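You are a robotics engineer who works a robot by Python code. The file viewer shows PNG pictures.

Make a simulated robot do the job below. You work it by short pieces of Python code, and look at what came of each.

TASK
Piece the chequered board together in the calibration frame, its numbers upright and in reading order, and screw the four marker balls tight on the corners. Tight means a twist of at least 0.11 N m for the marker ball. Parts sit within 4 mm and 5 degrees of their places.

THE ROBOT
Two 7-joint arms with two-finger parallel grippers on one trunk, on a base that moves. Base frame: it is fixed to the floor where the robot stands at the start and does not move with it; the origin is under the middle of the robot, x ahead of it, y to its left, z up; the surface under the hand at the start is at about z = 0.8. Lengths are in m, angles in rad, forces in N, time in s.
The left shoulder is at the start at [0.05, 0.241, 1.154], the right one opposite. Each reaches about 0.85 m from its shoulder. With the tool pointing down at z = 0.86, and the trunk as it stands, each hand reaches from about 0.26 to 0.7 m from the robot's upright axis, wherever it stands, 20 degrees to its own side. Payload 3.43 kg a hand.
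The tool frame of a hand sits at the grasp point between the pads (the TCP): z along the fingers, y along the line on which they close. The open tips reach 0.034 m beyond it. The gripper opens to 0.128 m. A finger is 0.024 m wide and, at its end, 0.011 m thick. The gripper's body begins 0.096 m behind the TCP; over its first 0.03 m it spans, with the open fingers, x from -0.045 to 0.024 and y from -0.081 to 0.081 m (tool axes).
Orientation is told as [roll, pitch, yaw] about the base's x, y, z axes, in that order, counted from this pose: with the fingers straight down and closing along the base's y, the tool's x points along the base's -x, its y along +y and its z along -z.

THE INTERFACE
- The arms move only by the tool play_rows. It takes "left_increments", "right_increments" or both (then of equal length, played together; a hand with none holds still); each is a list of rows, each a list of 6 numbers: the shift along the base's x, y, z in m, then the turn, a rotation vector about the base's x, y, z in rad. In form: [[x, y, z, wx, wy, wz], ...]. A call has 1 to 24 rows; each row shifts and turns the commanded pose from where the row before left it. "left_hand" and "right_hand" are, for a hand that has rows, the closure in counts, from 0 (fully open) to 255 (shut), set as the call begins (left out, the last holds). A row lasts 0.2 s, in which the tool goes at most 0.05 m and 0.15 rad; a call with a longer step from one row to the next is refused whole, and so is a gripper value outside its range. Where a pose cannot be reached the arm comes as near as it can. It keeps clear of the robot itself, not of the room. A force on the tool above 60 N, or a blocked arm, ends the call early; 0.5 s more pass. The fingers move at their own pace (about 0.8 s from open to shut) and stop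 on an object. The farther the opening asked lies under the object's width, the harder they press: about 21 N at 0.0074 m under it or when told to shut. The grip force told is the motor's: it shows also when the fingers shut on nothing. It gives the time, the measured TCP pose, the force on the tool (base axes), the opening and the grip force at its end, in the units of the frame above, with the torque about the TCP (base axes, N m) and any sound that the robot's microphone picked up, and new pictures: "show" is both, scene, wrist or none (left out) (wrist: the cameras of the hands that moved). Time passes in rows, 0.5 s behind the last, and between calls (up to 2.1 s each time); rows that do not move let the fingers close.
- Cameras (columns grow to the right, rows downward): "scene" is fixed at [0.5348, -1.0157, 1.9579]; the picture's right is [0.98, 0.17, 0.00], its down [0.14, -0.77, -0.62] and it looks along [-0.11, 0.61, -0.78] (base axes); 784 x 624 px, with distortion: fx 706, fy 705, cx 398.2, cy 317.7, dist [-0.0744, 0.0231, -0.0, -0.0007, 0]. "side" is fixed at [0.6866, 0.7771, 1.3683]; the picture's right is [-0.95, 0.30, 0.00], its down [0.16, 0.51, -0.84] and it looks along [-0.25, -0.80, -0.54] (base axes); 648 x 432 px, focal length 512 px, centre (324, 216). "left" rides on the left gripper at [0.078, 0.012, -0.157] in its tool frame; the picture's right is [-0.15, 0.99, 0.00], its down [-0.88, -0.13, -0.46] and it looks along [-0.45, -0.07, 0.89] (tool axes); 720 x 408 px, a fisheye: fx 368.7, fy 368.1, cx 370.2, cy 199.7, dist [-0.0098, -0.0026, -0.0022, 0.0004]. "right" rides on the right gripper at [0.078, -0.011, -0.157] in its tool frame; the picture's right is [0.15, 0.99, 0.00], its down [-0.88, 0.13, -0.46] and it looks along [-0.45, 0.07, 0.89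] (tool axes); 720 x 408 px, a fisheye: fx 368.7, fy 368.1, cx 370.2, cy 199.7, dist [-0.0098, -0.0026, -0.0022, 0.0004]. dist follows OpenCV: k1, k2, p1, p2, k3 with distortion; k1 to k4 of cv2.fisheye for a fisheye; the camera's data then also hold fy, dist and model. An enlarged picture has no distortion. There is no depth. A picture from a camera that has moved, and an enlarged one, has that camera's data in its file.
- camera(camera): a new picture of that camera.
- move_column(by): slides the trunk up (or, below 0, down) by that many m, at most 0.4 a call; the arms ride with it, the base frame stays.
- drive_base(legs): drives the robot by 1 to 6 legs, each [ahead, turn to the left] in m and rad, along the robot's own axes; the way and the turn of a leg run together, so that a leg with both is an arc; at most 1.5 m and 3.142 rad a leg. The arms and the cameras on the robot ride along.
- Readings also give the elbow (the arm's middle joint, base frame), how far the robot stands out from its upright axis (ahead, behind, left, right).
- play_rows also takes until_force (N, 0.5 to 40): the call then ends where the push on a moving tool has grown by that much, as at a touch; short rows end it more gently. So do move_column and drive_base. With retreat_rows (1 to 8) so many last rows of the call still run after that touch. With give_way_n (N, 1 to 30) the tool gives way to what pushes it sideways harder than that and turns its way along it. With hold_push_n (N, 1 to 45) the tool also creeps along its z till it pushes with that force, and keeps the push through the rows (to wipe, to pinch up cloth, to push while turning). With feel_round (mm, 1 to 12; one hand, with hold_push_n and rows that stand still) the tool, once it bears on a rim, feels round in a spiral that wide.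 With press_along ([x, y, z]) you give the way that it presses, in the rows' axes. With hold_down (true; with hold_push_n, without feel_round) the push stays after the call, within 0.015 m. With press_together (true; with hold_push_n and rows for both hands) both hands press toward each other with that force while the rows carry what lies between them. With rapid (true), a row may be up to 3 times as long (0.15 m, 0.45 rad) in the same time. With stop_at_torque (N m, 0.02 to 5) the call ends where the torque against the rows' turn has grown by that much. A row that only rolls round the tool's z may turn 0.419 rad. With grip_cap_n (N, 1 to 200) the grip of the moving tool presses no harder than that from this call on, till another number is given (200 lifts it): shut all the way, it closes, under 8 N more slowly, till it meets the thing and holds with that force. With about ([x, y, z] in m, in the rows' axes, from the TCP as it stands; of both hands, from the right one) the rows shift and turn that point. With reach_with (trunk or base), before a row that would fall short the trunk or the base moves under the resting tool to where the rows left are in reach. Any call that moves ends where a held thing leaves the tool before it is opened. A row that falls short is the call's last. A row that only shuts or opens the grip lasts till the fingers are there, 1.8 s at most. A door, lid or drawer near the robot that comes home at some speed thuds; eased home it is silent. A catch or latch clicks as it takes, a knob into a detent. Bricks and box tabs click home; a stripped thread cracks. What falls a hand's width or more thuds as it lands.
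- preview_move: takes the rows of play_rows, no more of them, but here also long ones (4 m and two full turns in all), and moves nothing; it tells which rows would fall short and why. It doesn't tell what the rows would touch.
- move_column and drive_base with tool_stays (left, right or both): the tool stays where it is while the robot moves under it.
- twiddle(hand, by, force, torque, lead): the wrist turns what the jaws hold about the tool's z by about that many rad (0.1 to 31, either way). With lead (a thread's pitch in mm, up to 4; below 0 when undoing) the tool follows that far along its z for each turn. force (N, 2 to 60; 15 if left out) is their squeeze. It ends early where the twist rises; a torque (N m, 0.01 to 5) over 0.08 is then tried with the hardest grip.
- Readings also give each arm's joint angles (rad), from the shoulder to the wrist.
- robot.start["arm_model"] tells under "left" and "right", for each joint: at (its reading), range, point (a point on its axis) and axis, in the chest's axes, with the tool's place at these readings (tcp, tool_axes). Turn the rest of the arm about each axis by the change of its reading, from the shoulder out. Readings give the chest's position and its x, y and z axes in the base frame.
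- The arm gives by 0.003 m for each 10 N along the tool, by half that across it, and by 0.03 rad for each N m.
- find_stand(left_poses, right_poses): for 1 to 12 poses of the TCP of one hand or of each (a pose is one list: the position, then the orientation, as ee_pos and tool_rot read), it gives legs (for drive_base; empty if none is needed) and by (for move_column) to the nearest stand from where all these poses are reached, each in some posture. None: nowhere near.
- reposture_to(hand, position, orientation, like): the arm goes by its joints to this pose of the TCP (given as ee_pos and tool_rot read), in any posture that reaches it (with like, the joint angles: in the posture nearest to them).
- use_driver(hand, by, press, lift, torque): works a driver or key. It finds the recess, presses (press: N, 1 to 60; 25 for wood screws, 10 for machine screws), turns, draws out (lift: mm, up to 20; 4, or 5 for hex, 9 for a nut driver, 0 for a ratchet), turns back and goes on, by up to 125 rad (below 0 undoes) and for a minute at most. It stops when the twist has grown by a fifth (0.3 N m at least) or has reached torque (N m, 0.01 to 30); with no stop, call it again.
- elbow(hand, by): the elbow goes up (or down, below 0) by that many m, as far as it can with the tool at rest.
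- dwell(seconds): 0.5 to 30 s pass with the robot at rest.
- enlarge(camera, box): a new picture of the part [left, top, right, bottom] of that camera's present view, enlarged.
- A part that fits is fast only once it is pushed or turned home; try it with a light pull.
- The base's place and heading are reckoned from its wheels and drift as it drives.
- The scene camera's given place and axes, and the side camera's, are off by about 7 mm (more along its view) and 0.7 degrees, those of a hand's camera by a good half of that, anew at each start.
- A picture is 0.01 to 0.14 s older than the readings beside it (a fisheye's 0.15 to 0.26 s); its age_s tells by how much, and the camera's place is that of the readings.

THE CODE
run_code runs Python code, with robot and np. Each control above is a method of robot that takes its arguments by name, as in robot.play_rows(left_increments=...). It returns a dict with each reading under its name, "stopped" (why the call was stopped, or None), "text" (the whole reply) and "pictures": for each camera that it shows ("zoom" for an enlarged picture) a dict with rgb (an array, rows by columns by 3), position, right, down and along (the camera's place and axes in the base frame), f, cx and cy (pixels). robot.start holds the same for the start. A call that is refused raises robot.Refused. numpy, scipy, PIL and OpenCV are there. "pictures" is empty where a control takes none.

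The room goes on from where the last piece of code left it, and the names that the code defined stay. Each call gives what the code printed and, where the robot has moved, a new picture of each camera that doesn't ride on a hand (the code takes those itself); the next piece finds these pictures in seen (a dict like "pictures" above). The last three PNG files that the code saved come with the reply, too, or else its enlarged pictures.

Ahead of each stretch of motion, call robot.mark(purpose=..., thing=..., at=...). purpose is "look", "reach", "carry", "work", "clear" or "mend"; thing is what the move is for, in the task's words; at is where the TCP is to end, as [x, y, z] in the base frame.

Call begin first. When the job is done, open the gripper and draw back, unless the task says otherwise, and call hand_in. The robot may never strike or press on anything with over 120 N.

Request:
begin()

```text
The code runs in /workdir/runs/start0.
time_s: 0.0
left_ee_pos: [0.4767, 0.1188, 1.0961]
left_tool_rot: [0.0, -0.002, 0.002]
left_ft_force: [-0.3, -0.4, 0.4]
left_wrist_torque: [-0.01, 0.01, 0.03]
left_finger_gap: 0.128
left_finger_force: 0.0
left_joint angles: [1.962, 0.469, -1.559, 1.482, -1.236, 1.784, -2.089]
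left_elbow: [0.3167, 0.3611, 1.263]
right_ee_pos: [0.3306, -0.175, 1.0649]
right_tool_rot: [0.001, 0.001, -0.001]
right_ft_force: [0.0, -0.1, 0.1]
right_wrist_torque: [-0.01, -0.01, -0.03]
right_finger_gap: 0.1282
right_finger_force: 0.1
right_joint angles: [1.58, 0.754, -1.031, 2.162, -1.239, 2.011, -1.656]
right_elbow: [0.288, -0.4402, 1.166]
trunk travel left (down, up): [-0.325, 0.076]
robot x, y, heading: [-0.003, -0.0036, 0.001]
stands out: [0.522, 0.28, 0.425, 0.511]
chest position: [-0.0002, -0.0011, 1.1529]
chest axes: [[1.0, 0.0, 0.0], [0.0, 1.0, 0.0], [0.0, 0.0, 1.0]]
at 0 s; pictures: scene, side
```

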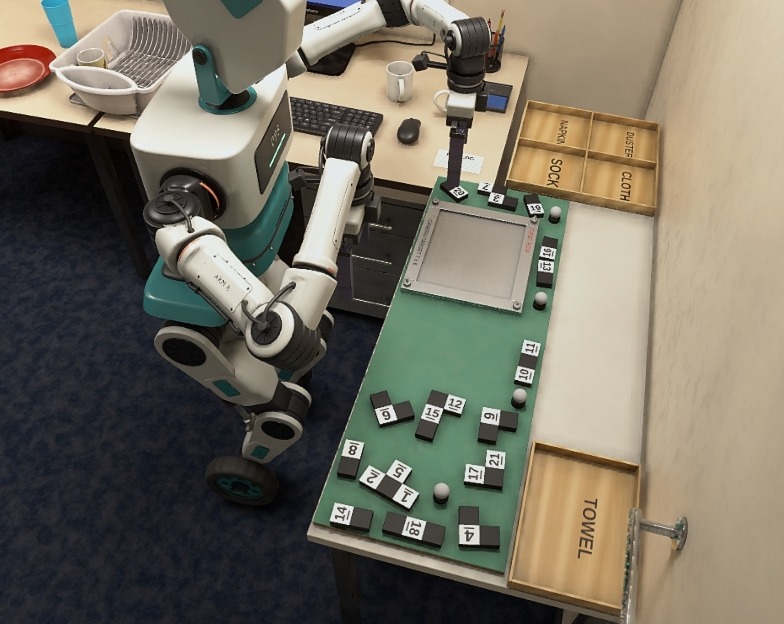

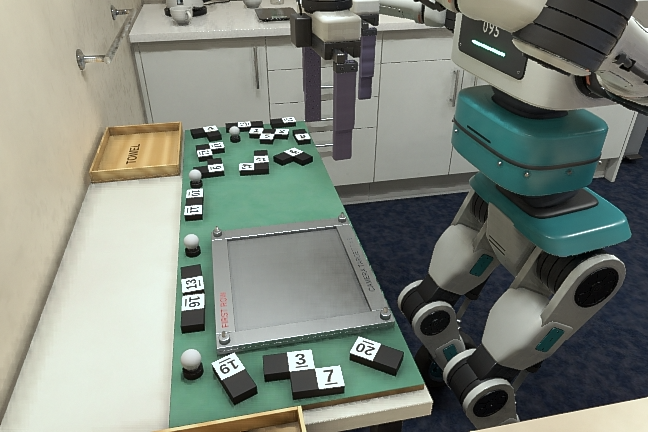

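```python
import numpy as np, cv2
from PIL import Image
print(robot.start.keys())
for k,v in robot.start['pictures'].items():
    print(k,{a:b for a,b in v.items() if a!='rgb'})
print(robot.start['arm_model'])
Z={}
def save(img,name):
    Image.fromarray(img).save(name)
r=robot.enlarge(camera='scene',box=[390,165,590,325]); Z['frame']=r['pictures']['zoom']
print({a:b for a,b in Z['frame'].items() if a!='rgb'}, Z['frame']['rgb'].shape)
r=robot.enlarge(camera='scene',box=[310,370,550,570]); Z['near']=r['pictures']['zoom']
r=robot.enlarge(camera='side',box=[160,200,430,420]); Z['side']=r['pictures']['zoom']
print(r['text'])
```

```text
dict_keys(['stopped', 'text', 'time_s', 'left_ee_pos', 'left_tool_rot', 'left_ft_force', 'left_wrist_torque', 'left_finger_gap', 'left_finger_force', 'left_joint angles', 'left_elbow', 'right_ee_pos', 'right_tool_rot', 'right_ft_force', 'right_wrist_torque', 'right_finger_gap', 'right_finger_force', 'right_joint angles', 'right_elbow', 'trunk travel left (down, up)', 'robot x, y, heading', 'stands out', 'chest position', 'chest axes', 'pictures', 'arm_model'])
scene {'position': array([ 0.5348, -1.0157,  1.9579]), 'right': array([0.9847, 0.1743, 0.    ]), 'down': array([ 0.1362, -0.7692, -0.6243]), 'along': array([-0.1088,  0.6147, -0.7812]), 'f': 706.0, 'cx': 398.2, 'cy': 317.7, 'fy': 705.0, 'dist': array([-0.0744,  0.0231, -0.    , -0.0007,  0.    ]), 'model': 'radial', 'age_s': 0.027}
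right {'position': array([ 0.2528, -0.1852,  1.2205]), 'right': array([-0.1467,  0.9892,  0.0026]), 'down': array([0.8802, 0.1294, 0.4565]), 'along': array([ 0.4513,  0.0693, -0.8898]), 'f': 368.7, 'cx': 370.2, 'cy': 199.7, 'fy': 368.1, 'dist': array([-0.0098, -0.0026, -0.0022,  0.0004]), 'model': 'fisheye', 'age_s': 0.24}
left {'position': array([0.397 , 0.1316, 1.2532]), 'right': array([ 0.1446,  0.9895, -0.0011]), 'down': array([ 0.8804, -0.1282,  0.4566]), 'along': array([ 0.4518, -0.0669, -0.8896]), 'f': 368.7, 'cx': 370.2, 'cy': 199.7, 'fy': 368.1, 'dist': array([-0.0098, -0.0026, -0.0022,  0.0004]), 'model': 'fisheye', 'age_s': 0.166}
side {'position': array([0.6866, 0.7771, 1.3683]), 'right': array([-0.9549,  0.297 ,  0.    ]), 'down': array([ 0.16  ,  0.5145, -0.8424]), 'along': array([-0.2502, -0.8044, -0.5388]), 'f': 512.2, 'cx': 324.0, 'cy': 216.0, 'age_s': 0.028}
{'left': {'at': [1.96123, 0.46932, -1.55928, 1.48178, -1.23499, 1.78408, -2.08898], 'range': [[-1.15192, 2.96706], [-0.40143, 2.56563], [-2.56563, 2.56563], [0.03491, 2.51327], [-2.86234, 2.86234], [-2.00713, 2.00713], [-3.00197, 3.00197]], 'point': [[0.05, 0.1767, 0.0], [0.05, 0.2411, 0.0], [0.1267, 0.2832, 0.0316], [0.314, 0.3635, 0.1089], [0.3762, 0.2927, 0.1357], [0.4753, 0.1197, 0.179], [0.4753, 0.1196, 0.124]], 'axis': [[0.0, -1.0, 0.0], [-0.3807, 0.0, 0.9247], [-0.8248, -0.4522, -0.3395], [0.3855, -0.0103, -0.9227], [-0.4854, 0.8481, -0.2122], [0.8679, 0.4967, -0.0001], [-0.0002, 0.0005, 1.0]], 'slides': [False, False, False, False, False, False, False], 'tcp': [0.4753, 0.1195, -0.057], 'tool_axes': [[-1.0, -0.0016, -0.0002], [-0.0016, 1.0, -0.0005], [0.0002, -0.0005, -1.0]]}, 'right': {'at': [1.5804, 0.75416, -1.03184, 2.16246, -1.23866, 2.00992, -1.65667], 'range': [[-1.15192, 2.96706], [-0.40143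, 2.56563], [-2.56563, 2.56563], [0.03491, 2.51327], [-2.86234, 2.86234], [-2.00713, 2.00713], [-3.00197, 3.00197]], 'point': [[0.05, -0.1768, 0.0], [0.05, -0.2412, 0.0], [0.1178, -0.3048, 0.0006], [0.2876, -0.4409, 0.0125], [0.3136, -0.3588, 0.0594], [0.3293, -0.175, 0.1464], [0.3293, -0.1749, 0.0914]], 'axis': [[0.0, -1.0, 0.0], [0.0095, 0.0, -1.0], [0.7288, -0.6847, 0.0069], [-0.3595, -0.374, 0.8549], [0.0772, 0.9011, 0.4267], [-0.9963, 0.0854, -0.0002], [0.0003, 0.0017, -1.0]], 'slides': [False, False, False, False, False, False, False], 'tcp': [0.3294, -0.1746, -0.0896], 'tool_axes': [[-1.0, -0.0004, -0.0003], [-0.0004, 1.0, 0.0017], [0.0003, 0.0017, -1.0]]}}
{'position': array([ 0.5348, -1.0157,  1.9579]), 'right': array([0.9847, 0.1743, 0.    ]), 'down': array([ 0.1362, -0.7692, -0.6243]), 'along': array([-0.1088,  0.6147, -0.7812]), 'f': 2742.2, 'cx': 31.8, 'cy': 600.2, 'age_s': 0.027} (630, 784, 3)
1.96 times; it has an f, cx and cy of its own
at 0 s; pictures: 002_zoom.png, 003_zoom.png, 004_zoom.png
```

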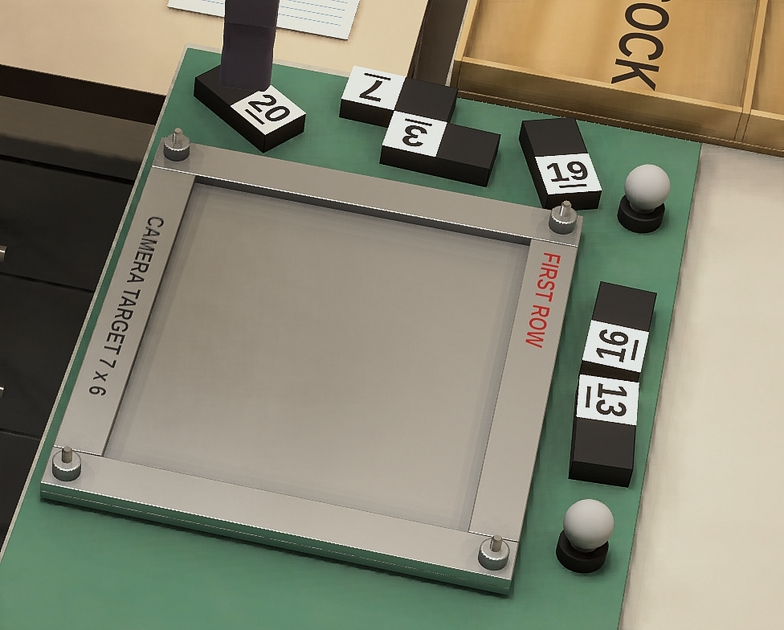

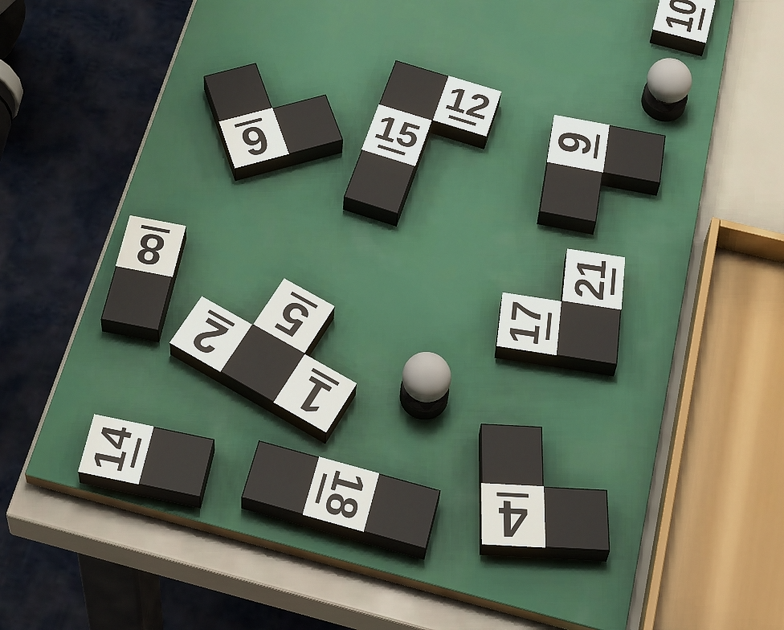

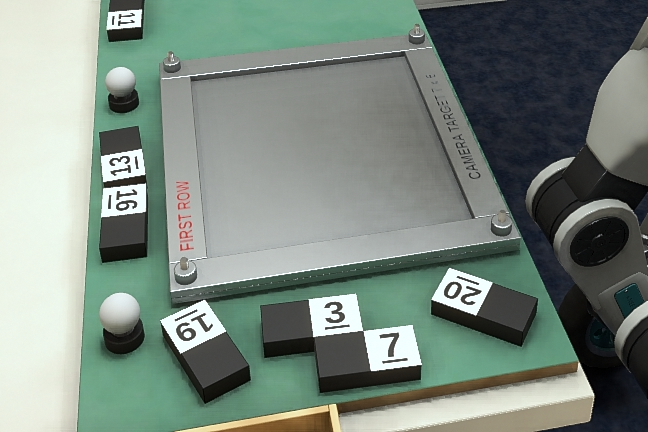

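```python
r=robot.enlarge(camera='scene',box=[480,280,590,420]); Z['mid']=r['pictures']['zoom']
save(Z['mid']['rgb'],'mid.png')
save(cv2.resize(robot.start['pictures']['left']['rgb'],None,fx=1.6,fy=1.6,interpolation=cv2.INTER_CUBIC),'l.png')
save(cv2.resize(robot.start['pictures']['right']['rgb'],None,fx=1.6,fy=1.6,interpolation=cv2.INTER_CUBIC),'r.png')
```

```text
at 0 s; pictures: mid.png, l.png, r.png
```

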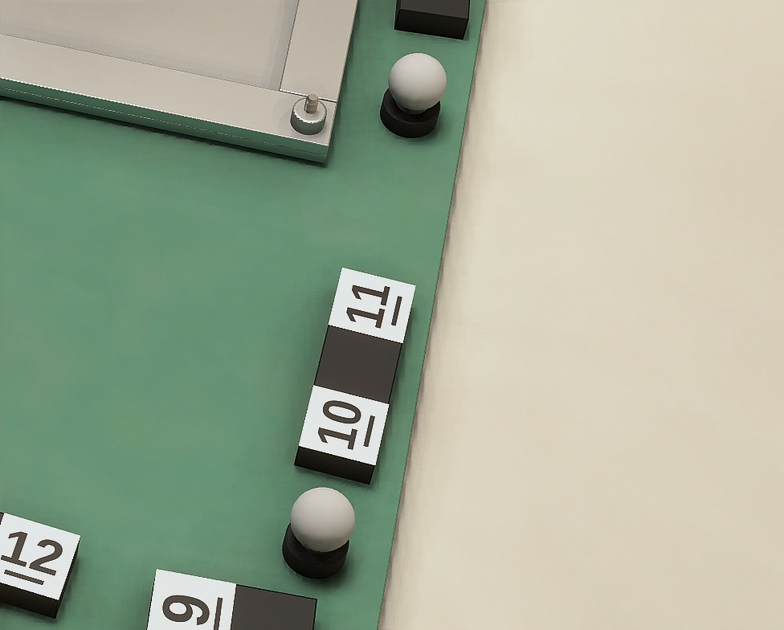

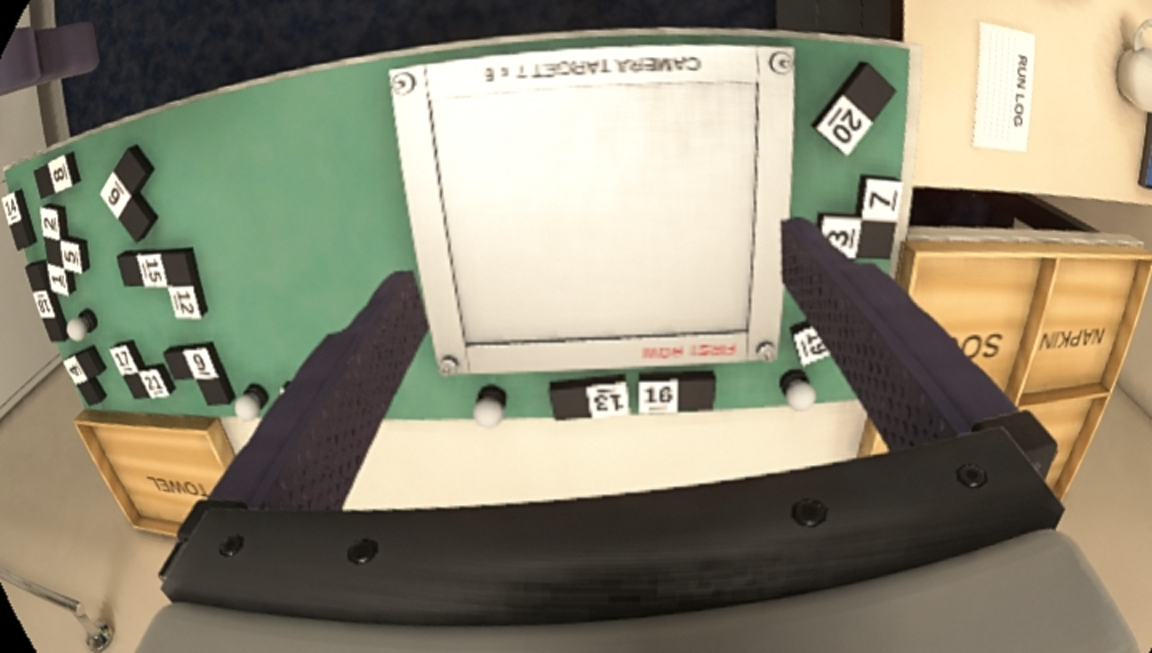

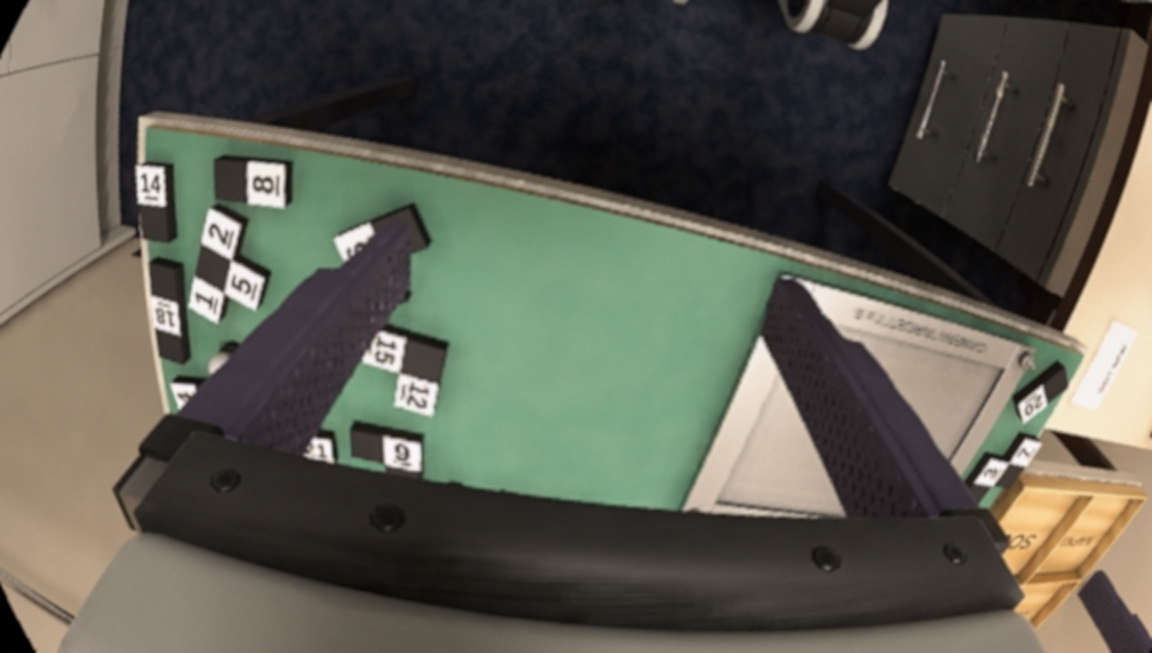

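```python
import time
from scipy.spatial.transform import Rotation as Rot
from scipy.optimize import least_squares
def camR(c):
    R=np.array([c['right'],c['down'],c['along']],float)
    u,s,vt=np.linalg.svd(R); return u@vt
def proj(c,P):
    P=np.asarray(P,float); sh=P.shape[:-1]; P=P.reshape(-1,3)
    q=(P-np.asarray(c['position']))@camR(c).T
    fx=c['f']; fy=c.get('fy',fx); m=c.get('model')
    if m=='fisheye':
        rr=np.hypot(q[:,0],q[:,1])+1e-12; th=np.arctan2(rr,q[:,2]); k=c['dist']
        td=th*(1+k[0]*th**2+k[1]*th**4+k[2]*th**6+k[3]*th**8)
        x=q[:,0]/rr*td; y=q[:,1]/rr*td
    else:
        x=q[:,0]/q[:,2]; y=q[:,1]/q[:,2]
        if m=='radial':
            k1,k2,p1,p2,k3=c['dist']; r2=x*x+y*y; d=1+k1*r2+k2*r2**2+k3*r2**3
            x,y=x*d+2*p1*x*y+p2*(r2+2*x*x), y*d+p1*(r2+2*y*y)+2*p2*x*y
    return np.stack([fx*x+c['cx'],fy*y+c['cy']],-1).reshape(*sh,2)
def ray(c,uv):
    uv=np.asarray(uv,float).reshape(-1,2)
    fx=c['f']; fy=c.get('fy',fx); m=c.get('model')
    x=(uv[:,0]-c['cx'])/fx; y=(uv[:,1]-c['cy'])/fy
    if m=='fisheye':
        td=np.hypot(x,y)+1e-12; th=td.copy(); k=c['dist']
        for i in range(20): th=td/(1+k[0]*th**2+k[1]*th**4+k[2]*th**6+k[3]*th**8)
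        d=np.stack([x/td*np.sin(th),y/td*np.sin(th),np.cos(th)],-1)
    else:
        if m=='radial':
            p=cv2.undistortPoints(np.stack([x,y],-1)[:,None,:],np.eye(3),np.asarray(c['dist'],float))[:,0]
            x,y=p[:,0],p[:,1]
        d=np.stack([x,y,np.ones_like(x)],-1); d/=np.linalg.norm(d,axis=1)[:,None]
    return d@camR(c)
def hit(c,uv,z):
    d=ray(c,uv); p=np.asarray(c['position']); t=(z-p[2])/d[:,2]
    return p+d*t[:,None]
def tri(obs):
    A=np.zeros((3,3)); b=np.zeros(3)
    for c,uv in obs:
        d=ray(c,uv)[0]; M=np.eye(3)-np.outer(d,d); A+=M; b+=M@np.asarray(c['position'])
    p=np.linalg.solve(A,b)
    return p,[float(np.linalg.norm(np.cross(ray(c,uv)[0],p-np.asarray(c['position'])))) for c,uv in obs]
def ortho(c,z,xr,yr,res=0.001):
    # picture up = +x, left = +y
    xs=np.arange(xr[1],xr[0],-res); ys=np.arange(yr[1],yr[0],-res)
    X,Y=np.meshgrid(xs,ys,indexing='ij')
    uv=proj(c,np.stack([X,Y,np.full_like(X,z)],-1)).astype(np.float32)
    return cv2.remap(c['rgb'],uv[...,0],uv[...,1],cv2.INTER_CUBIC)
S0=robot.start['pictures']
for nm,a,b in [('studFL',(566,203),(185,259)),('studFR',(497,537),(170,52)),('studNL',(177,129),(502,211)),('studNR',(67,449),(417,25)),('inFL',(532,239),(205,258)),('inNL',(195,175),(472,218)),('inFR',(470,530),(190,75)),('inNR',(104,456),(405,50)),
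    ('ballA',(647,187),(120,313)),('ballB',(588,524),(120,82)),('7a',(353,66),(422,366)),('7b',(341,95),(417,325)),('3',(387,112),(361,325)),('3b',(381,146),(358,294))]:
    print(nm,*tri([(Z['frame'],a),(Z['side'],b)]))
save(ortho(S0['scene'],0.82,(0.25,0.75),(-0.65,0.45)),'o1.png')
save(ortho(S0['left'],0.82,(0.25,0.75),(-0.65,0.45)),'o2.png')
save(ortho(S0['right'],0.82,(0.25,0.75),(-0.65,0.45)),'o3.png')
```

```text
studFL [0.65208628 0.22646706 0.82862215] [0.013818119048946814, 0.013818119048946904]
studFR [ 0.62864651 -0.04543257  0.83330716] [0.013051367841622677, 0.013051367841622533]
studNL [0.41125995 0.2458461  0.82869227] [0.010888015766595798, 0.010888015766595819]
studNR [ 0.38864167 -0.02602902  0.83245626] [0.010225233047304282, 0.010225233047304225]
inFL [0.63604011 0.21114748 0.81039935] [0.014473261221846521, 0.014473261221846553]
inNL [0.42698025 0.22769968 0.80974239] [0.012088563719370607, 0.012088563719370575]
inFR [ 0.61451966 -0.02782565  0.81541695] [0.012482856195966828, 0.01248285619596685]
inNR [ 0.40663662 -0.0114173   0.81474515] [0.009512157899767386, 0.009512157899767342]
ballA [0.70140722 0.25838131 0.82142892] [0.015027021588870829, 0.015027021588870737]
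ballB [ 0.67792065 -0.01990063  0.82543382] [0.013875123155990703, 0.013875123155990729]
7a [0.5119718  0.35070864 0.80621508] [0.012337694278122513, 0.012337694278122502]
7b [0.50604307 0.31848798 0.80941463] [0.010886588650873504, 0.010886588650873592]
3 [0.540038   0.30709451 0.80965515] [0.014892587725832337, 0.014892587725832438]
3b [0.53654156 0.27742471 0.80829224] [0.012054693285706172, 0.012054693285706174]
at 0 s; pictures: o1.png, o2.png, o3.png
```

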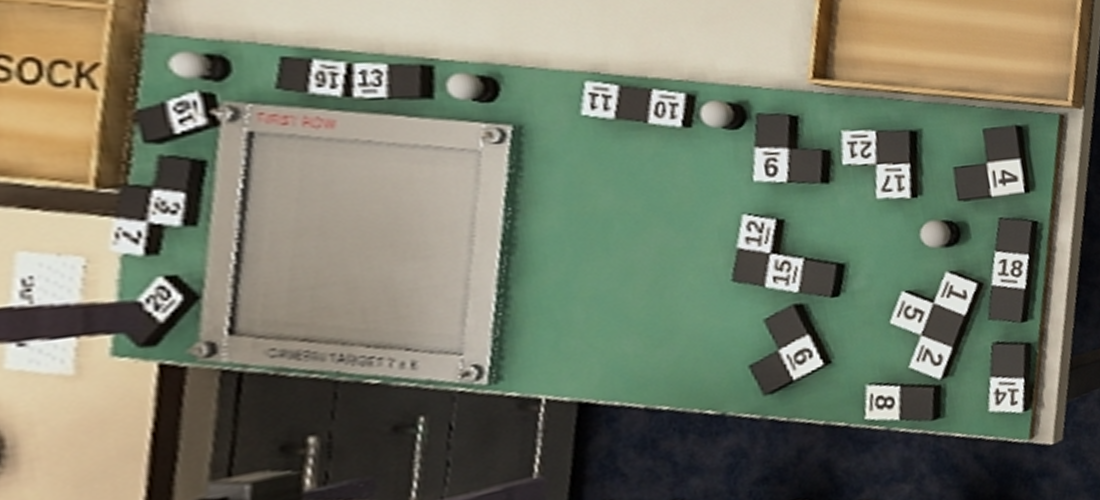

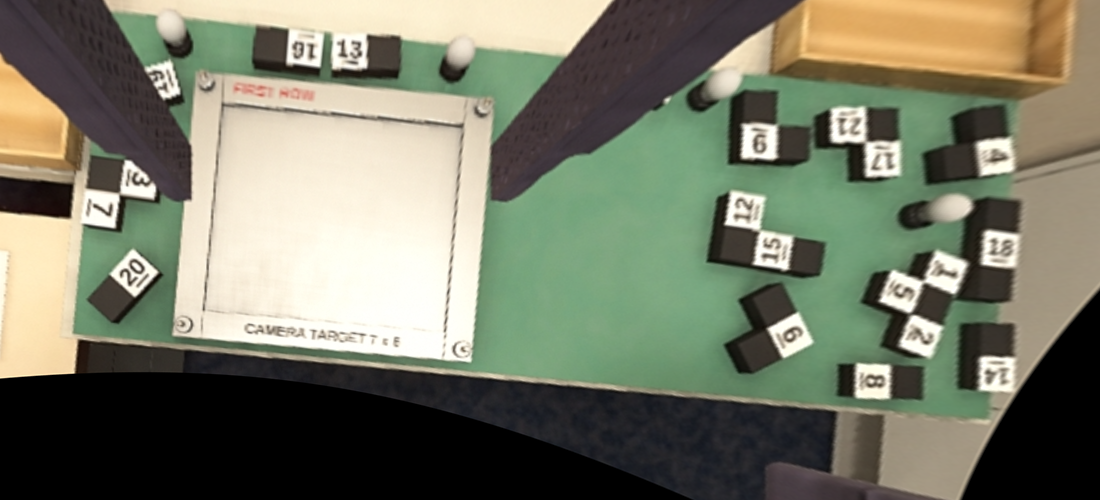

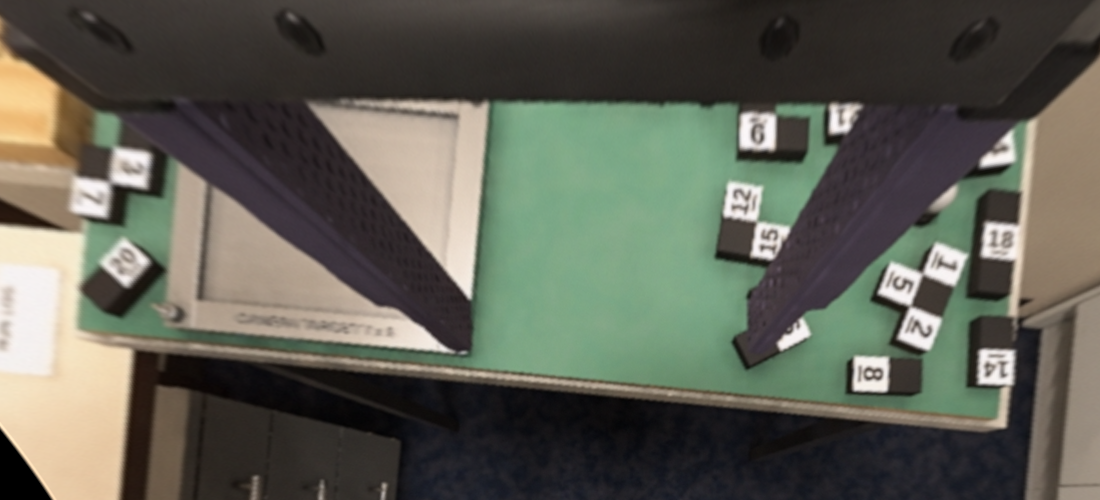

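```python
def zoom(cam,box):
    r=robot.enlarge(camera=cam,box=[int(round(b)) for b in box]); return r['pictures']['zoom']
a=zoom('side',[165,318,245,390]); save(a['rgb'],'a.png'); Z['s_ballA']=a
b=zoom('scene',[505,280,560,325]); save(b['rgb'],'b.png'); Z['c_ballB']=b
c=zoom('left',[230,10,520,280]); save(c['rgb'],'c.png'); Z['l_frame']=c
for q in (a,b,c): print({k:v for k,v in q.items() if k!='rgb'},q['rgb'].shape)
```

```text
{'position': array([0.6866, 0.7771, 1.3683]), 'right': array([-0.9549,  0.297 ,  0.    ]), 'down': array([ 0.16  ,  0.5145, -0.8424]), 'along': array([-0.2502, -0.8044, -0.5388]), 'f': 3073.5, 'cx': 1038.0, 'cy': -612.0, 'age_s': 0.028} (432, 648, 3)
{'position': array([ 0.5348, -1.0157,  1.9579]), 'right': array([0.9847, 0.1743, 0.    ]), 'down': array([ 0.1362, -0.7692, -0.6243]), 'along': array([-0.1088,  0.6147, -0.7812]), 'f': 9827.7, 'cx': -1484.5, 'cy': 527.3, 'age_s': 0.027} (630, 784, 3)
{'position': array([0.397 , 0.1316, 1.2532]), 'right': array([ 0.1446,  0.9895, -0.0011]), 'down': array([ 0.8804, -0.1282,  0.4566]), 'along': array([ 0.4518, -0.0669, -0.8896]), 'f': 778.5, 'cx': 346.3, 'cy': 505.3, 'age_s': 0.166} (720, 720, 3)
at 0 s; pictures: a.png, b.png, c.png
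```

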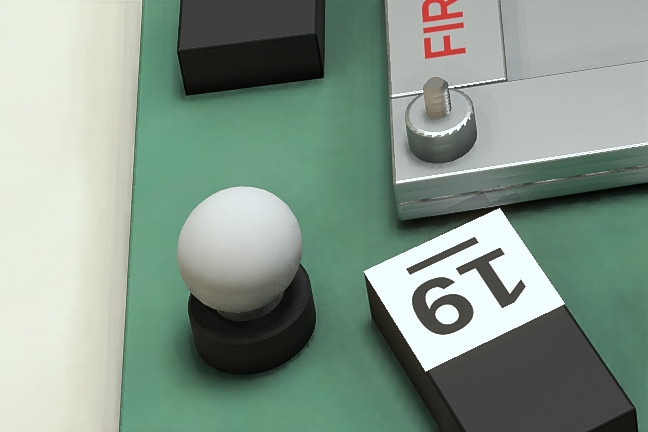

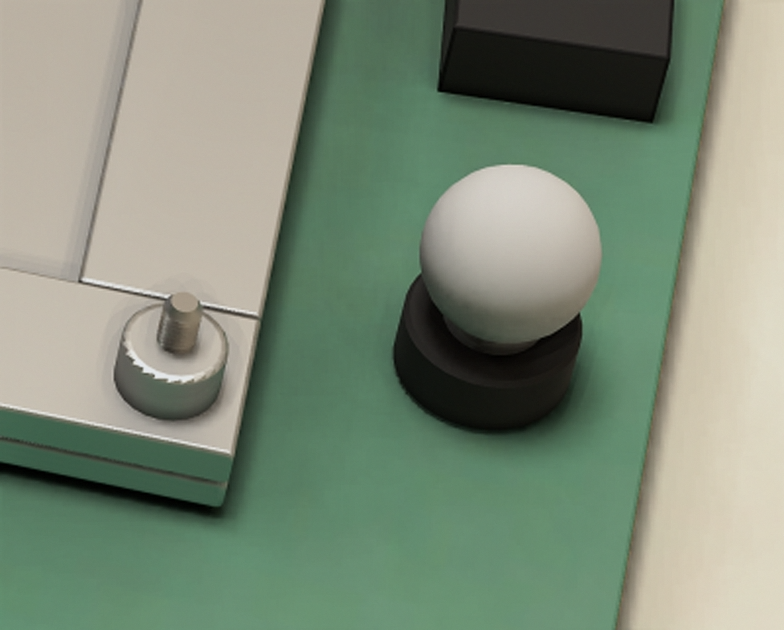

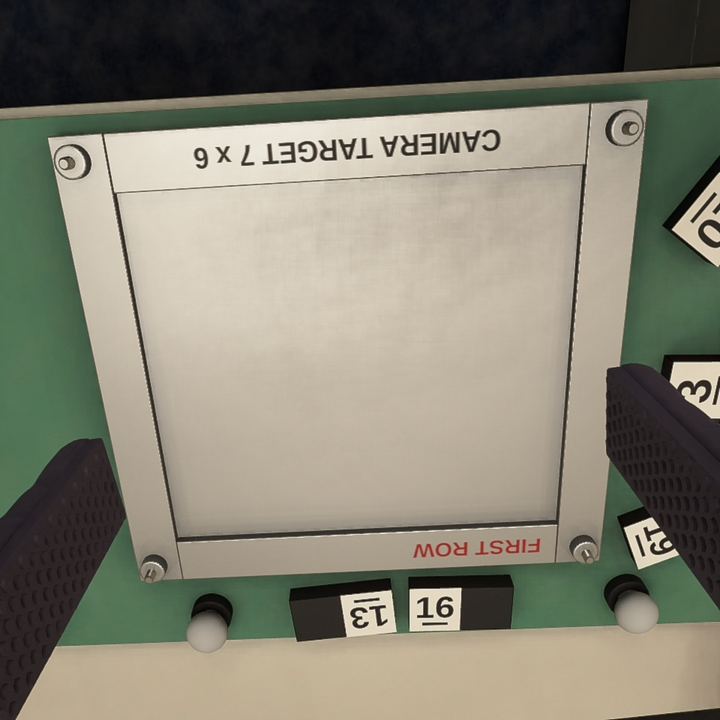

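```python
PIECES={1:[(0,0),(0,1),(0,2),(1,1)],3:[(0,4),(0,3),(1,4),(1,5)],4:[(0,6),(0,5),(1,6)],6:[(1,3),(1,2),(2,3)],9:[(2,2),(2,1),(3,2)],
 8:[(2,0),(1,0)],10:[(2,4),(2,5),(2,6)],12:[(3,1),(3,0),(4,0),(5,0)],13:[(3,3),(3,4)],14:[(3,5),(4,5)],16:[(4,2),(4,3)],
 17:[(4,4),(5,4),(5,5)],18:[(4,6),(3,6),(5,6)],19:[(5,1),(4,1)],20:[(5,3),(5,2)]}
assert len({c for v in PIECES.values() for c in v})==42
def o2w(c,r): return np.array([0.75-r*0.001,0.45-c*0.001])
wc={'scene':{19:(186,112),16:(327,77),13:(370,79),11:(600,100),10:(668,107),9:(771,165),21:(858,147),17:(893,181),4:(1006,177),12:(756,232),15:(785,271),6:(801,355),1:(956,293),5:(913,312),2:(931,355),8:(882,401),18:(1010,269),14:(1007,394),20:(161,299),3:(167,206),7:(129,237)},
'left':{16:(304,49),13:(350,51),9:(759,143),21:(848,125),17:(882,160),4:(995,157),12:(744,210),15:(772,250),6:(791,335),1:(943,273),5:(901,291),2:(919,336),8:(873,381),18:(998,249),14:(995,373),20:(136,273),7:(100,210)},
'right':{3:(132,168),7:(91,200),20:(124,262),9:(757,132),12:(743,200),1:(944,265),5:(900,284),2:(918,329),8:(870,374),18:(1000,240),14:(995,367)}}
PICS=[]
def addpic(cam,p,tag):
    p=dict(p); p['cam']=cam; p['tag']=tag; PICS.append(p); return p
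for box in [(395,170,525,274),(460,175,590,279),(390,235,520,339),(460,235,590,339),(450,325,580,429),(360,375,490,479),(420,400,550,504),(320,430,450,534),(320,465,450,569),(400,460,530,564)]:
    addpic('scene',zoom('scene',box),0)
for box in [(165,300,327,408),(280,300,442,408),(165,215,327,323),(270,195,432,303),(165,150,273,222),(180,110,288,182),(230,110,338,182)]:
    addpic('side',zoom('side',box),0)
for box in [(440,10,590,170),(430,150,560,280),(230,180,420,290),(230,10,400,140),(60,130,170,270),(30,70,130,170),(0,90,70,180),(10,150,90,260)]:
    addpic('left',zoom('left',box),0)
for box in [(70,80,200,230),(190,110,300,310),(580,200,690,320),(440,150,600,330)]:
    addpic('right',zoom('right',box),0)
for p in PICS: print(p['cam'],p['rgb'].shape,round(p['f']),p['cx'],p['cy'],p['along'])
def sheet(imgs,w=400,n=4):
    ims=[cv2.resize(i,(w,int(w*i.shape[0]/i.shape[1])),interpolation=cv2.INTER_AREA) for i in imgs]
    h=max(i.shape[0] for i in ims); out=np.zeros((h*((len(ims)+n-1)//n),w*n,3),np.uint8)
    for k,i in enumerate(ims): out[(k//n)*h:(k//n)*h+i.shape[0],(k%n)*w:(k%n+1)*w]=i
    return out
save(sheet([p['rgb'] for p in PICS if p['cam'] in('left','right')]),'a.png')
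save(sheet([p['rgb'] for p in PICS if p['cam'] in('side',)],500,3),'b.png')
save(sheet([p['rgb'] for p in PICS if p['cam'] in('scene',)]),'c.png')
```

```text
scene (630, 784, 3) 4231 19.2 891.8 [-0.1088  0.6147 -0.7812]
scene (630, 784, 3) 4204 -368.7 859.6 [-0.1088  0.6147 -0.7812]
scene (630, 784, 3) 4242 49.2 500.3 [-0.1088  0.6147 -0.7812]
scene (630, 784, 3) 4215 -369.1 499.5 [-0.1088  0.6147 -0.7812]
scene (630, 784, 3) 4215 -309.5 -41.9 [-0.1088  0.6147 -0.7812]
scene (630, 784, 3) 4237 229.8 -344.6 [-0.1088  0.6147 -0.7812]
scene (630, 784, 3) 4206 -129.6 -491.8 [-0.1088  0.6147 -0.7812]
scene (630, 784, 3) 4210 470.8 -671.7 [-0.1088  0.6147 -0.7812]
scene (630, 784, 3) 4186 470.6 -877.6 [-0.1088  0.6147 -0.7812]
scene (630, 784, 3) 4170 -7.6 -844.1 [-0.1088  0.6147 -0.7812]
side (432, 648, 3) 2049 636.0 -336.0 [-0.2502 -0.8044 -0.5388]
side (432, 648, 3) 2049 176.0 -336.0 [-0.2502 -0.8044 -0.5388]
side (432, 648, 3) 2049 636.0 4.0 [-0.2502 -0.8044 -0.5388]
side (432, 648, 3) 2049 216.0 84.0 [-0.2502 -0.8044 -0.5388]
side (432, 648, 3) 3074 954.0 396.0 [-0.2502 -0.8044 -0.5388]
side (432, 648, 3) 3074 864.0 636.0 [-0.2502 -0.8044 -0.5388]
side (432, 648, 3) 3074 564.0 636.0 [-0.2502 -0.8044 -0.5388]
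left (720, 720, 3) 1234 -233.6 820.8 [ 0.4518 -0.0669 -0.8896]
left (720, 720, 3) 1737 -284.9 277.2 [ 0.4518 -0.0669 -0.8896]
left (720, 720, 3) 1312 537.5 223.5 [ 0.4518 -0.0669 -0.8896]
left (720, 720, 3) 1347 599.5 876.7 [ 0.4518 -0.0669 -0.8896]
left (720, 720, 3) 1302 1508.5 358.1 [ 0.4518 -0.0669 -0.8896]
left (720, 720, 3) 1042 1521.8 700.1 [ 0.4518 -0.0669 -0.8896]
left (720, 720, 3) 1096 1898.0 680.2 [ 0.4518 -0.0669 -0.8896]
left (720, 720, 3) 1215 1887.3 331.4 [ 0.4518 -0.0669 -0.8896]
right (720, 720, 3) 1131 1285.3 554.9 [ 0.4513  0.0693 -0.8898]
right (720, 720, 3) 1178 799.1 320.4 [ 0.4513  0.0693 -0.8898]
right (720, 720, 3) 1136 -730.2 86.2 [ 0.4513  0.0693 -0.8898]
right (720, 720, 3) 1216 -222.1 191.7 [ 0.4513  0.0693 -0.8898]
at 0 s; pictures: a.png, b.png, c.png
```

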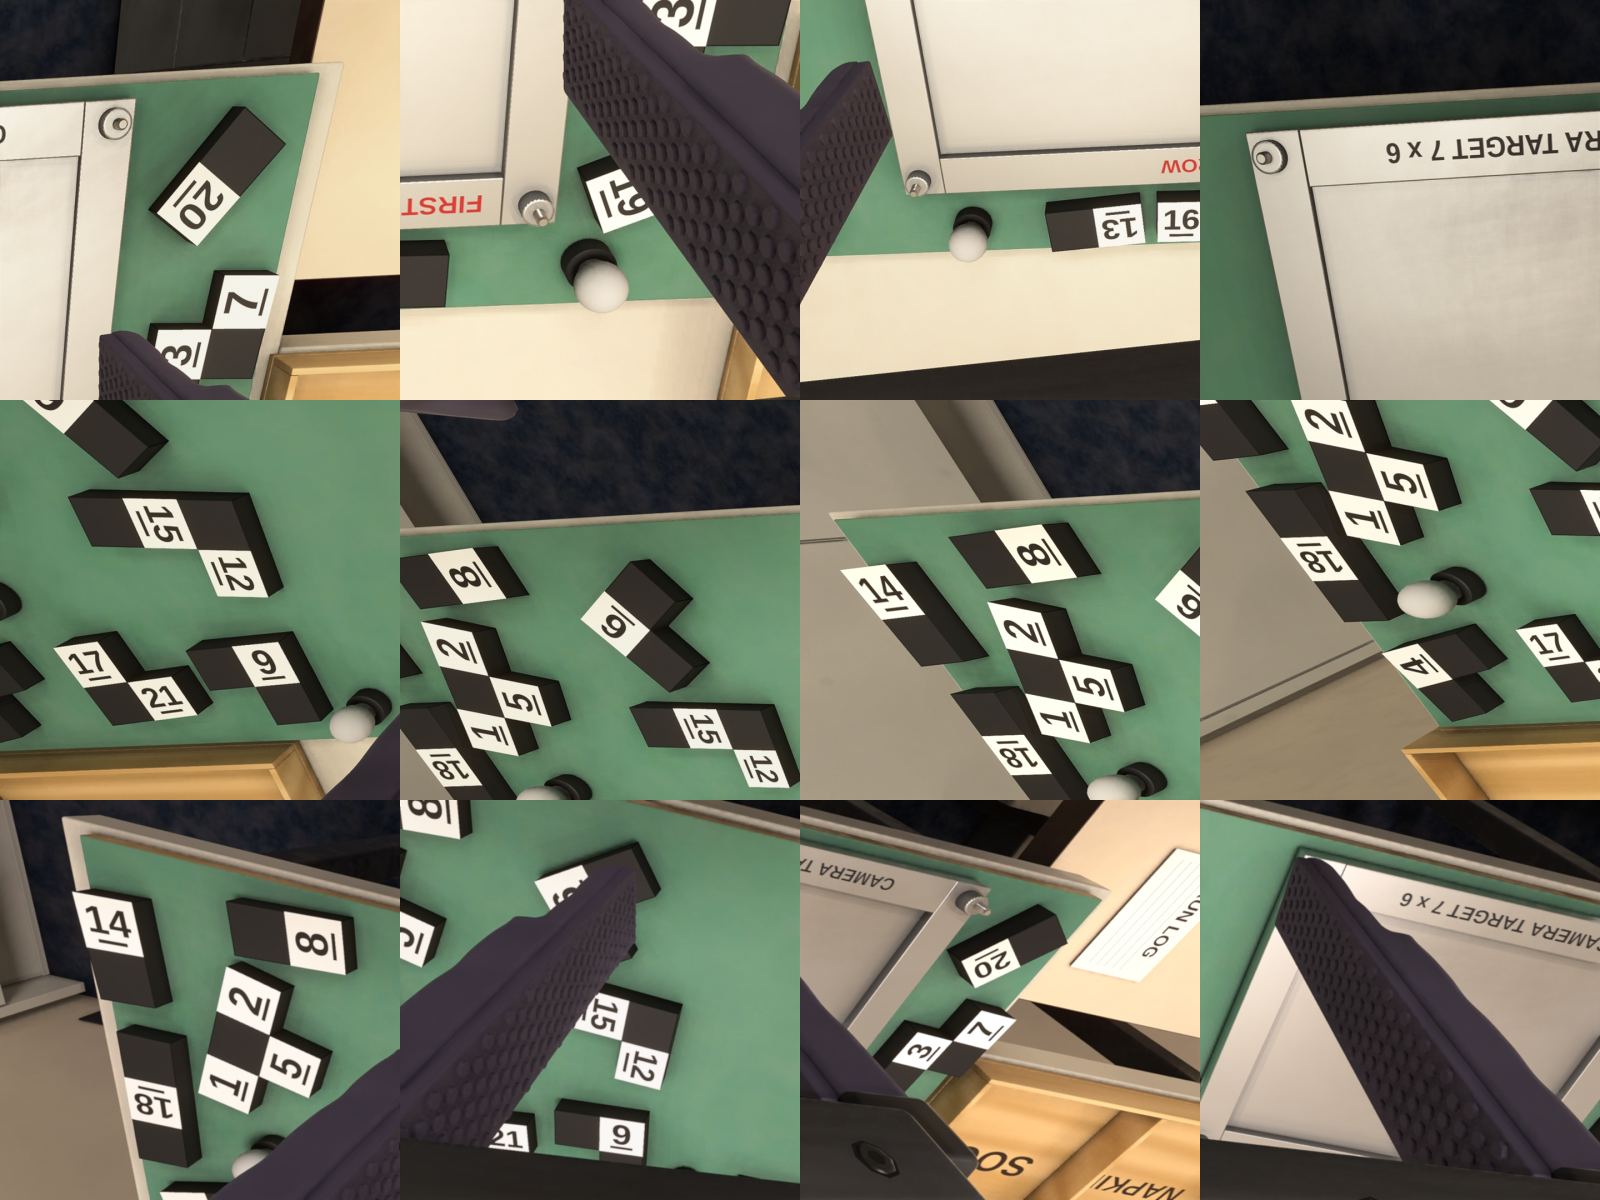

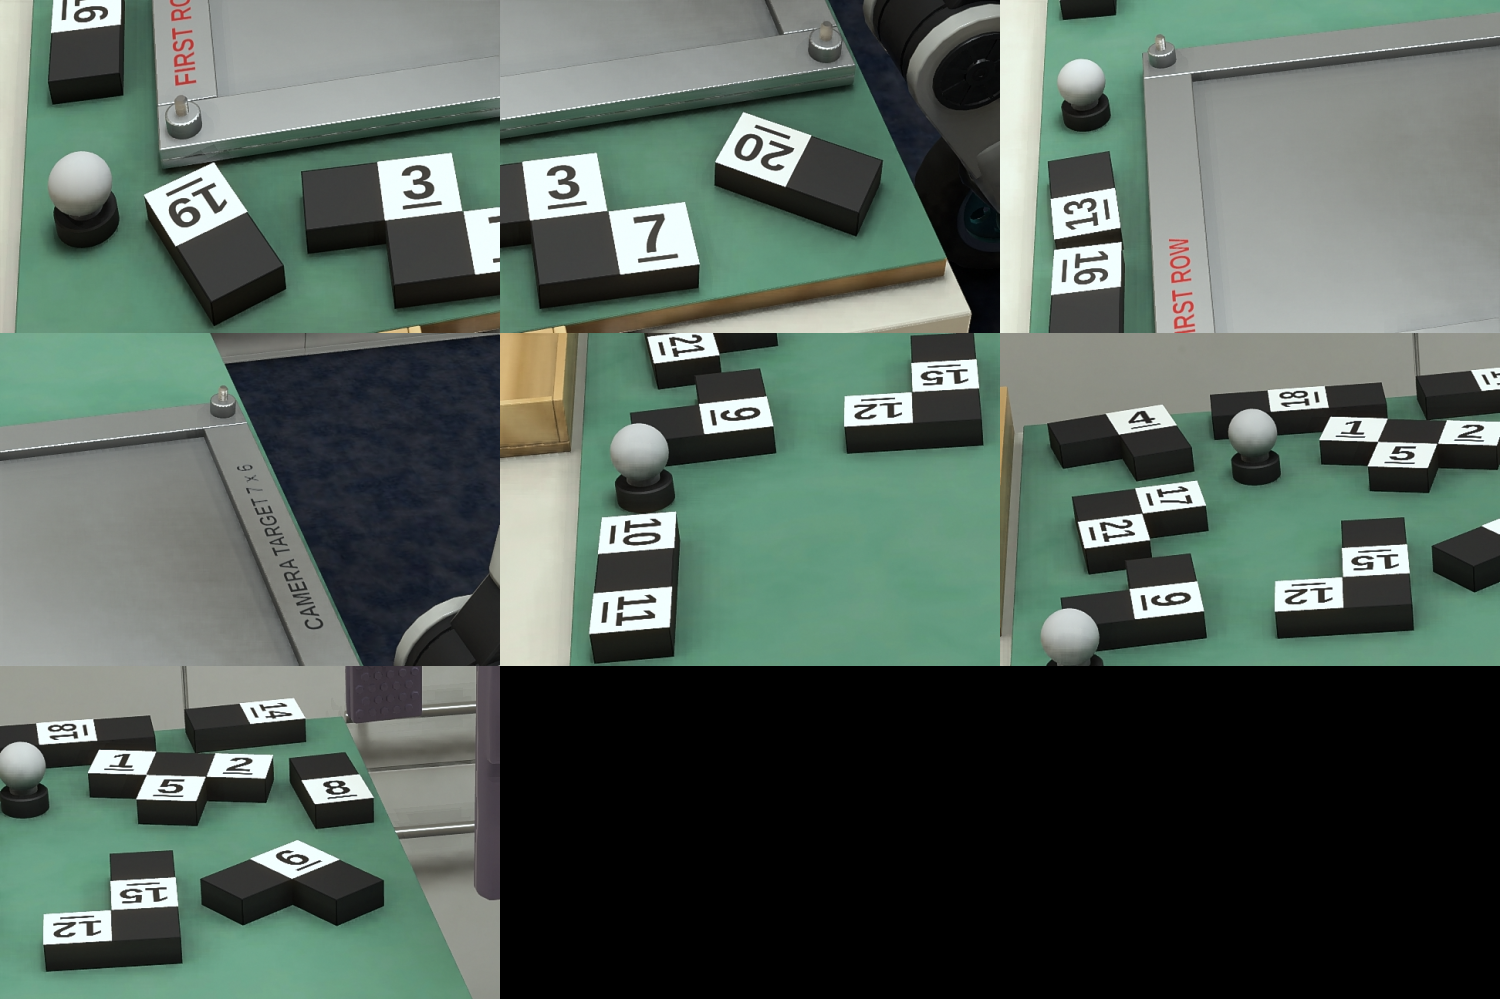

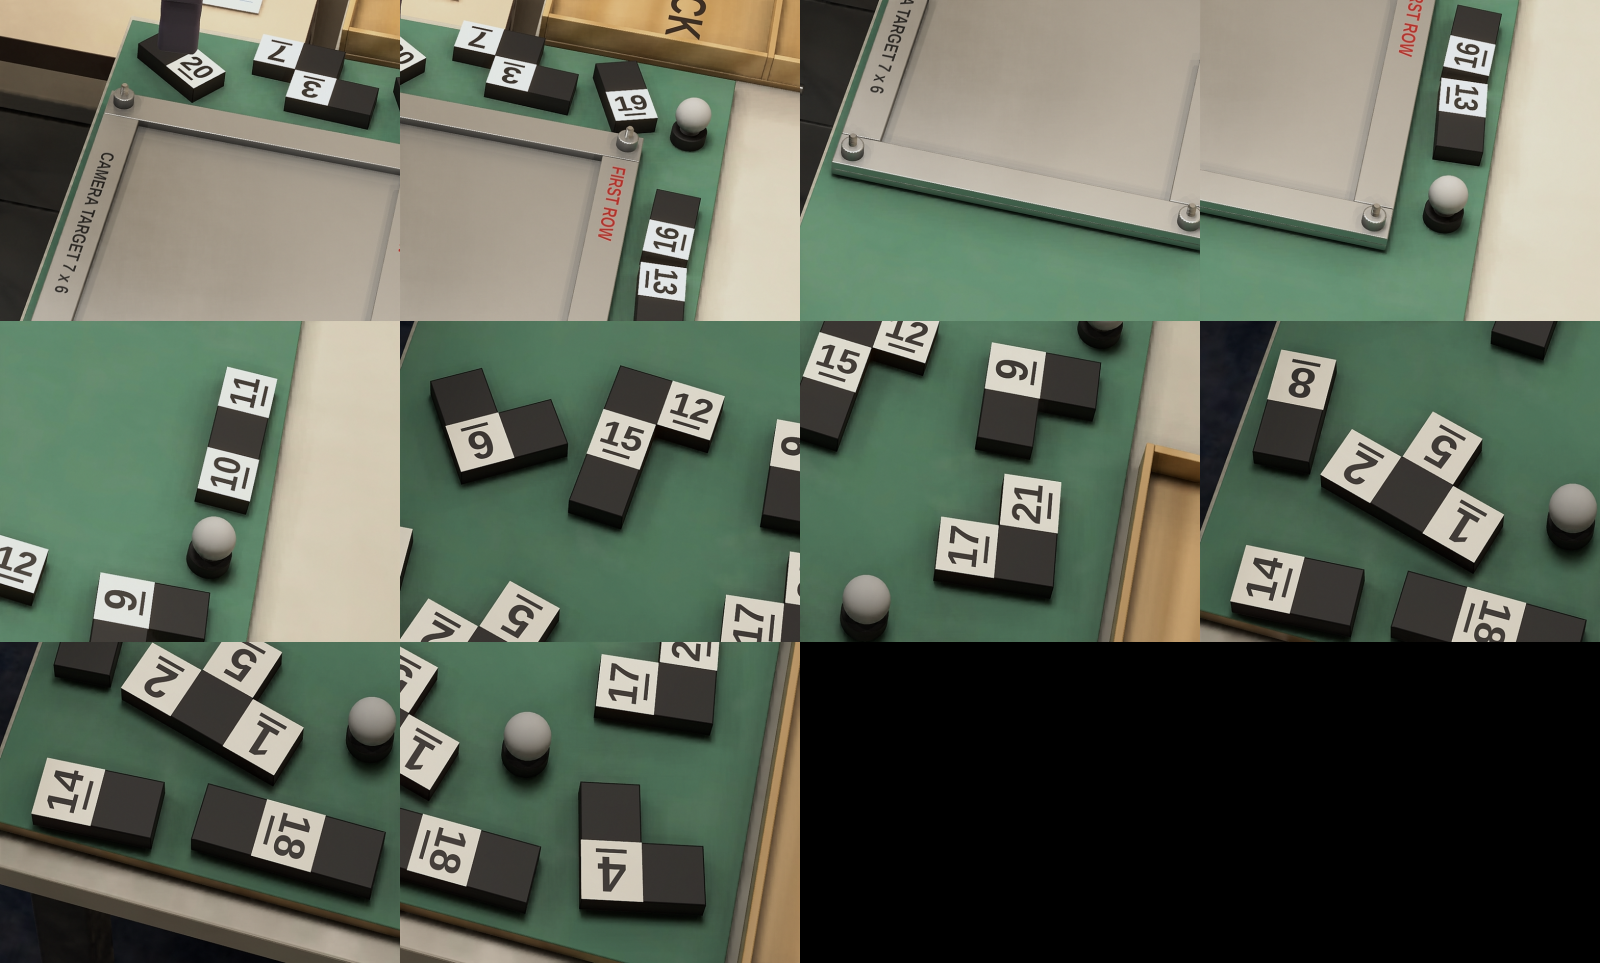

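```python
from scipy.ndimage import map_coordinates, gaussian_filter1d
def num2cell(n):
    k=2*(n-1); return (k//7,k%7)
OWNER={c:k for k,v in PIECES.items() for c in v}
def R2(t): return np.array([[np.cos(t),-np.sin(t)],[np.sin(t),np.cos(t)]])
def corr(p,d):
    q=dict(p); R=camR(p)
    q['position']=np.asarray(p['position'])+R.T@d[:3]
    R=Rot.from_rotvec(d[3:]).as_matrix().T@R
    q['right'],q['down'],q['along']=R; return q
th0={1:-115,3:-97,4:-80,6:-57,9:177,8:-92,10:175,12:84,13:-3,14:178,16:177,17:177,18:-3,19:-68,20:45}
M={'pitch':0.034,'g':0.0003,'zt':0.815}
CAM={k:np.zeros(6) for k in('scene','side','left','right')}
POSE={k:np.r_[o2w(*wc['scene'][k]),np.radians(th0[k])] for k in PIECES}
def cellxy(k,cell,pose,pitch):
    r0,c0=PIECES[k][0]
    return pose[:2]+R2(pose[2])@np.array([-(cell[0]-r0)*pitch,-(cell[1]-c0)*pitch])
# coarse fit on hand-picked centres
obs=[]
for cam,d in wc.items():
    for n,cr in d.items(): obs.append((cam,n,proj(S0[cam],np.r_[o2w(*cr),0.82])))
for n,uv in {19:(229,364),3:(300,360),7:(330,377),20:(367,349),16:(193,301),13:(193,284),11:(194,209),10:(195,194)}.items(): obs.append(('side',n,np.array(uv,float)))
for n,uv in {9:(215,168),12:(246,167),15:(260,160),6:(295,151),8:(302,137),1:(256,130),2:(281,131),5:(268,136),14:(289,120),18:(244,124),4:(211,128),17:(217,145),21:(204,151)}.items(): obs.append(('side',n,np.array(uv,float)))
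ks=list(PIECES); cams=list(CAM)
SIG={'scene':(0.007,0.012),'side':(0.007,0.012),'left':(0.003,0.005),'right':(0.003,0.005)}
def f(x):
    cs={c:corr(S0[c],x[6*i:6*i+6]) for i,c in enumerate(cams)}
    out=[]
    for cam,n,uv in obs:
        c=num2cell(n); k=OWNER[c]; i=ks.index(k)
        out+=list((proj(cs[cam],np.r_[cellxy(k,c,np.r_[x[26+2*i:28+2*i],POSE[k][2]],x[25]),x[24]])-uv)/0.7)
    for i,c in enumerate(cams): out+=list(x[6*i:6*i+3]/SIG[c][0])+list(x[6*i+3:6*i+6]/SIG[c][1])
    return np.array(out)
x0=np.r_[np.zeros(24),0.815,0.034,np.concatenate([POSE[k][:2] for k in ks])]
s=least_squares(f,x0,loss='soft_l1',x_scale=0.01); x=s.x
print(np.std(s.fun),x[24:26]); print(x[:24].reshape(4,6).round(4))
for i,c in enumerate(cams): CAM[c]=x[6*i:6*i+6].copy()
M['zt'],M['pitch']=x[24:26]
for i,k in enumerate(ks): POSE[k][:2]=x[26+2*i:28+2*i]
def cedges(k,cell,m):
    # four edges of a cell in piece coordinates, clockwise seen from above; (A,B,outer)
    r0,c0=PIECES[k][0]; r,c=cell; p=m['pitch']; g=m['g']; cs=PIECES[k]
    u=-(r-r0)*p; v=-(c-c0)*p
    oU,oD,oL,oR=[(q not in cs) for q in((r-1,c),(r+1,c),(r,c-1),(r,c+1))]
    U=u+p/2-g*oU; D=u-p/2+g*oD; L=v+p/2-g*oL; Rr=v-p/2+g*oR
    return [((U,L),(U,Rr),oU),((U,Rr),(D,Rr),oR),((D,Rr),(D,L),oD),((D,L),(U,L),oL)]
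def w3(pose,q,z): return np.r_[pose[:2]+R2(pose[2])@np.asarray(q),z]
def cc(p): return corr(p,CAM[p['cam']])
def draw(p,poses=None,z=None,c=None):
    im=p['rgb'].copy(); c=c or cc(p)
    for k,pose in (poses or POSE).items():
        zz=z if z is not None else (pose[3] if len(pose)>3 else M['zt'])
        for cell in PIECES[k]:
            for A,B,o in cedges(k,cell,M):
                uv=proj(c,[w3(pose,A,zz),w3(pose,B,zz)])-0.5
                if np.abs(uv).max()<3000: cv2.line(im,tuple((uv[0]*16).astype(int)),tuple((uv[1]*16).astype(int)),(255,0,0),1,cv2.LINE_AA,4)
    return im
save(sheet([draw(p) for p in PICS if p['cam'] in('left','right')]),'a.png')
save(sheet([draw(p) for p in PICS if p['cam'] in('side',)],500,3),'b.png')
save(sheet([draw(p) for p in PICS if p['cam'] in('scene',)]),'c.png')
```

```text
0.7537603976221972 [0.82590505 0.03431243]
[[ 0.0042 -0.0003  0.0008  0.0084  0.0148 -0.0014]
 [-0.001   0.0003  0.0015  0.0026  0.0034 -0.0056]
 [ 0.0006  0.0012  0.0003 -0.0025 -0.0046 -0.0002]
 [-0.0001 -0.0021 -0.001   0.005  -0.0034 -0.0009]]
at 0 s; pictures: a.png, b.png, c.png
```

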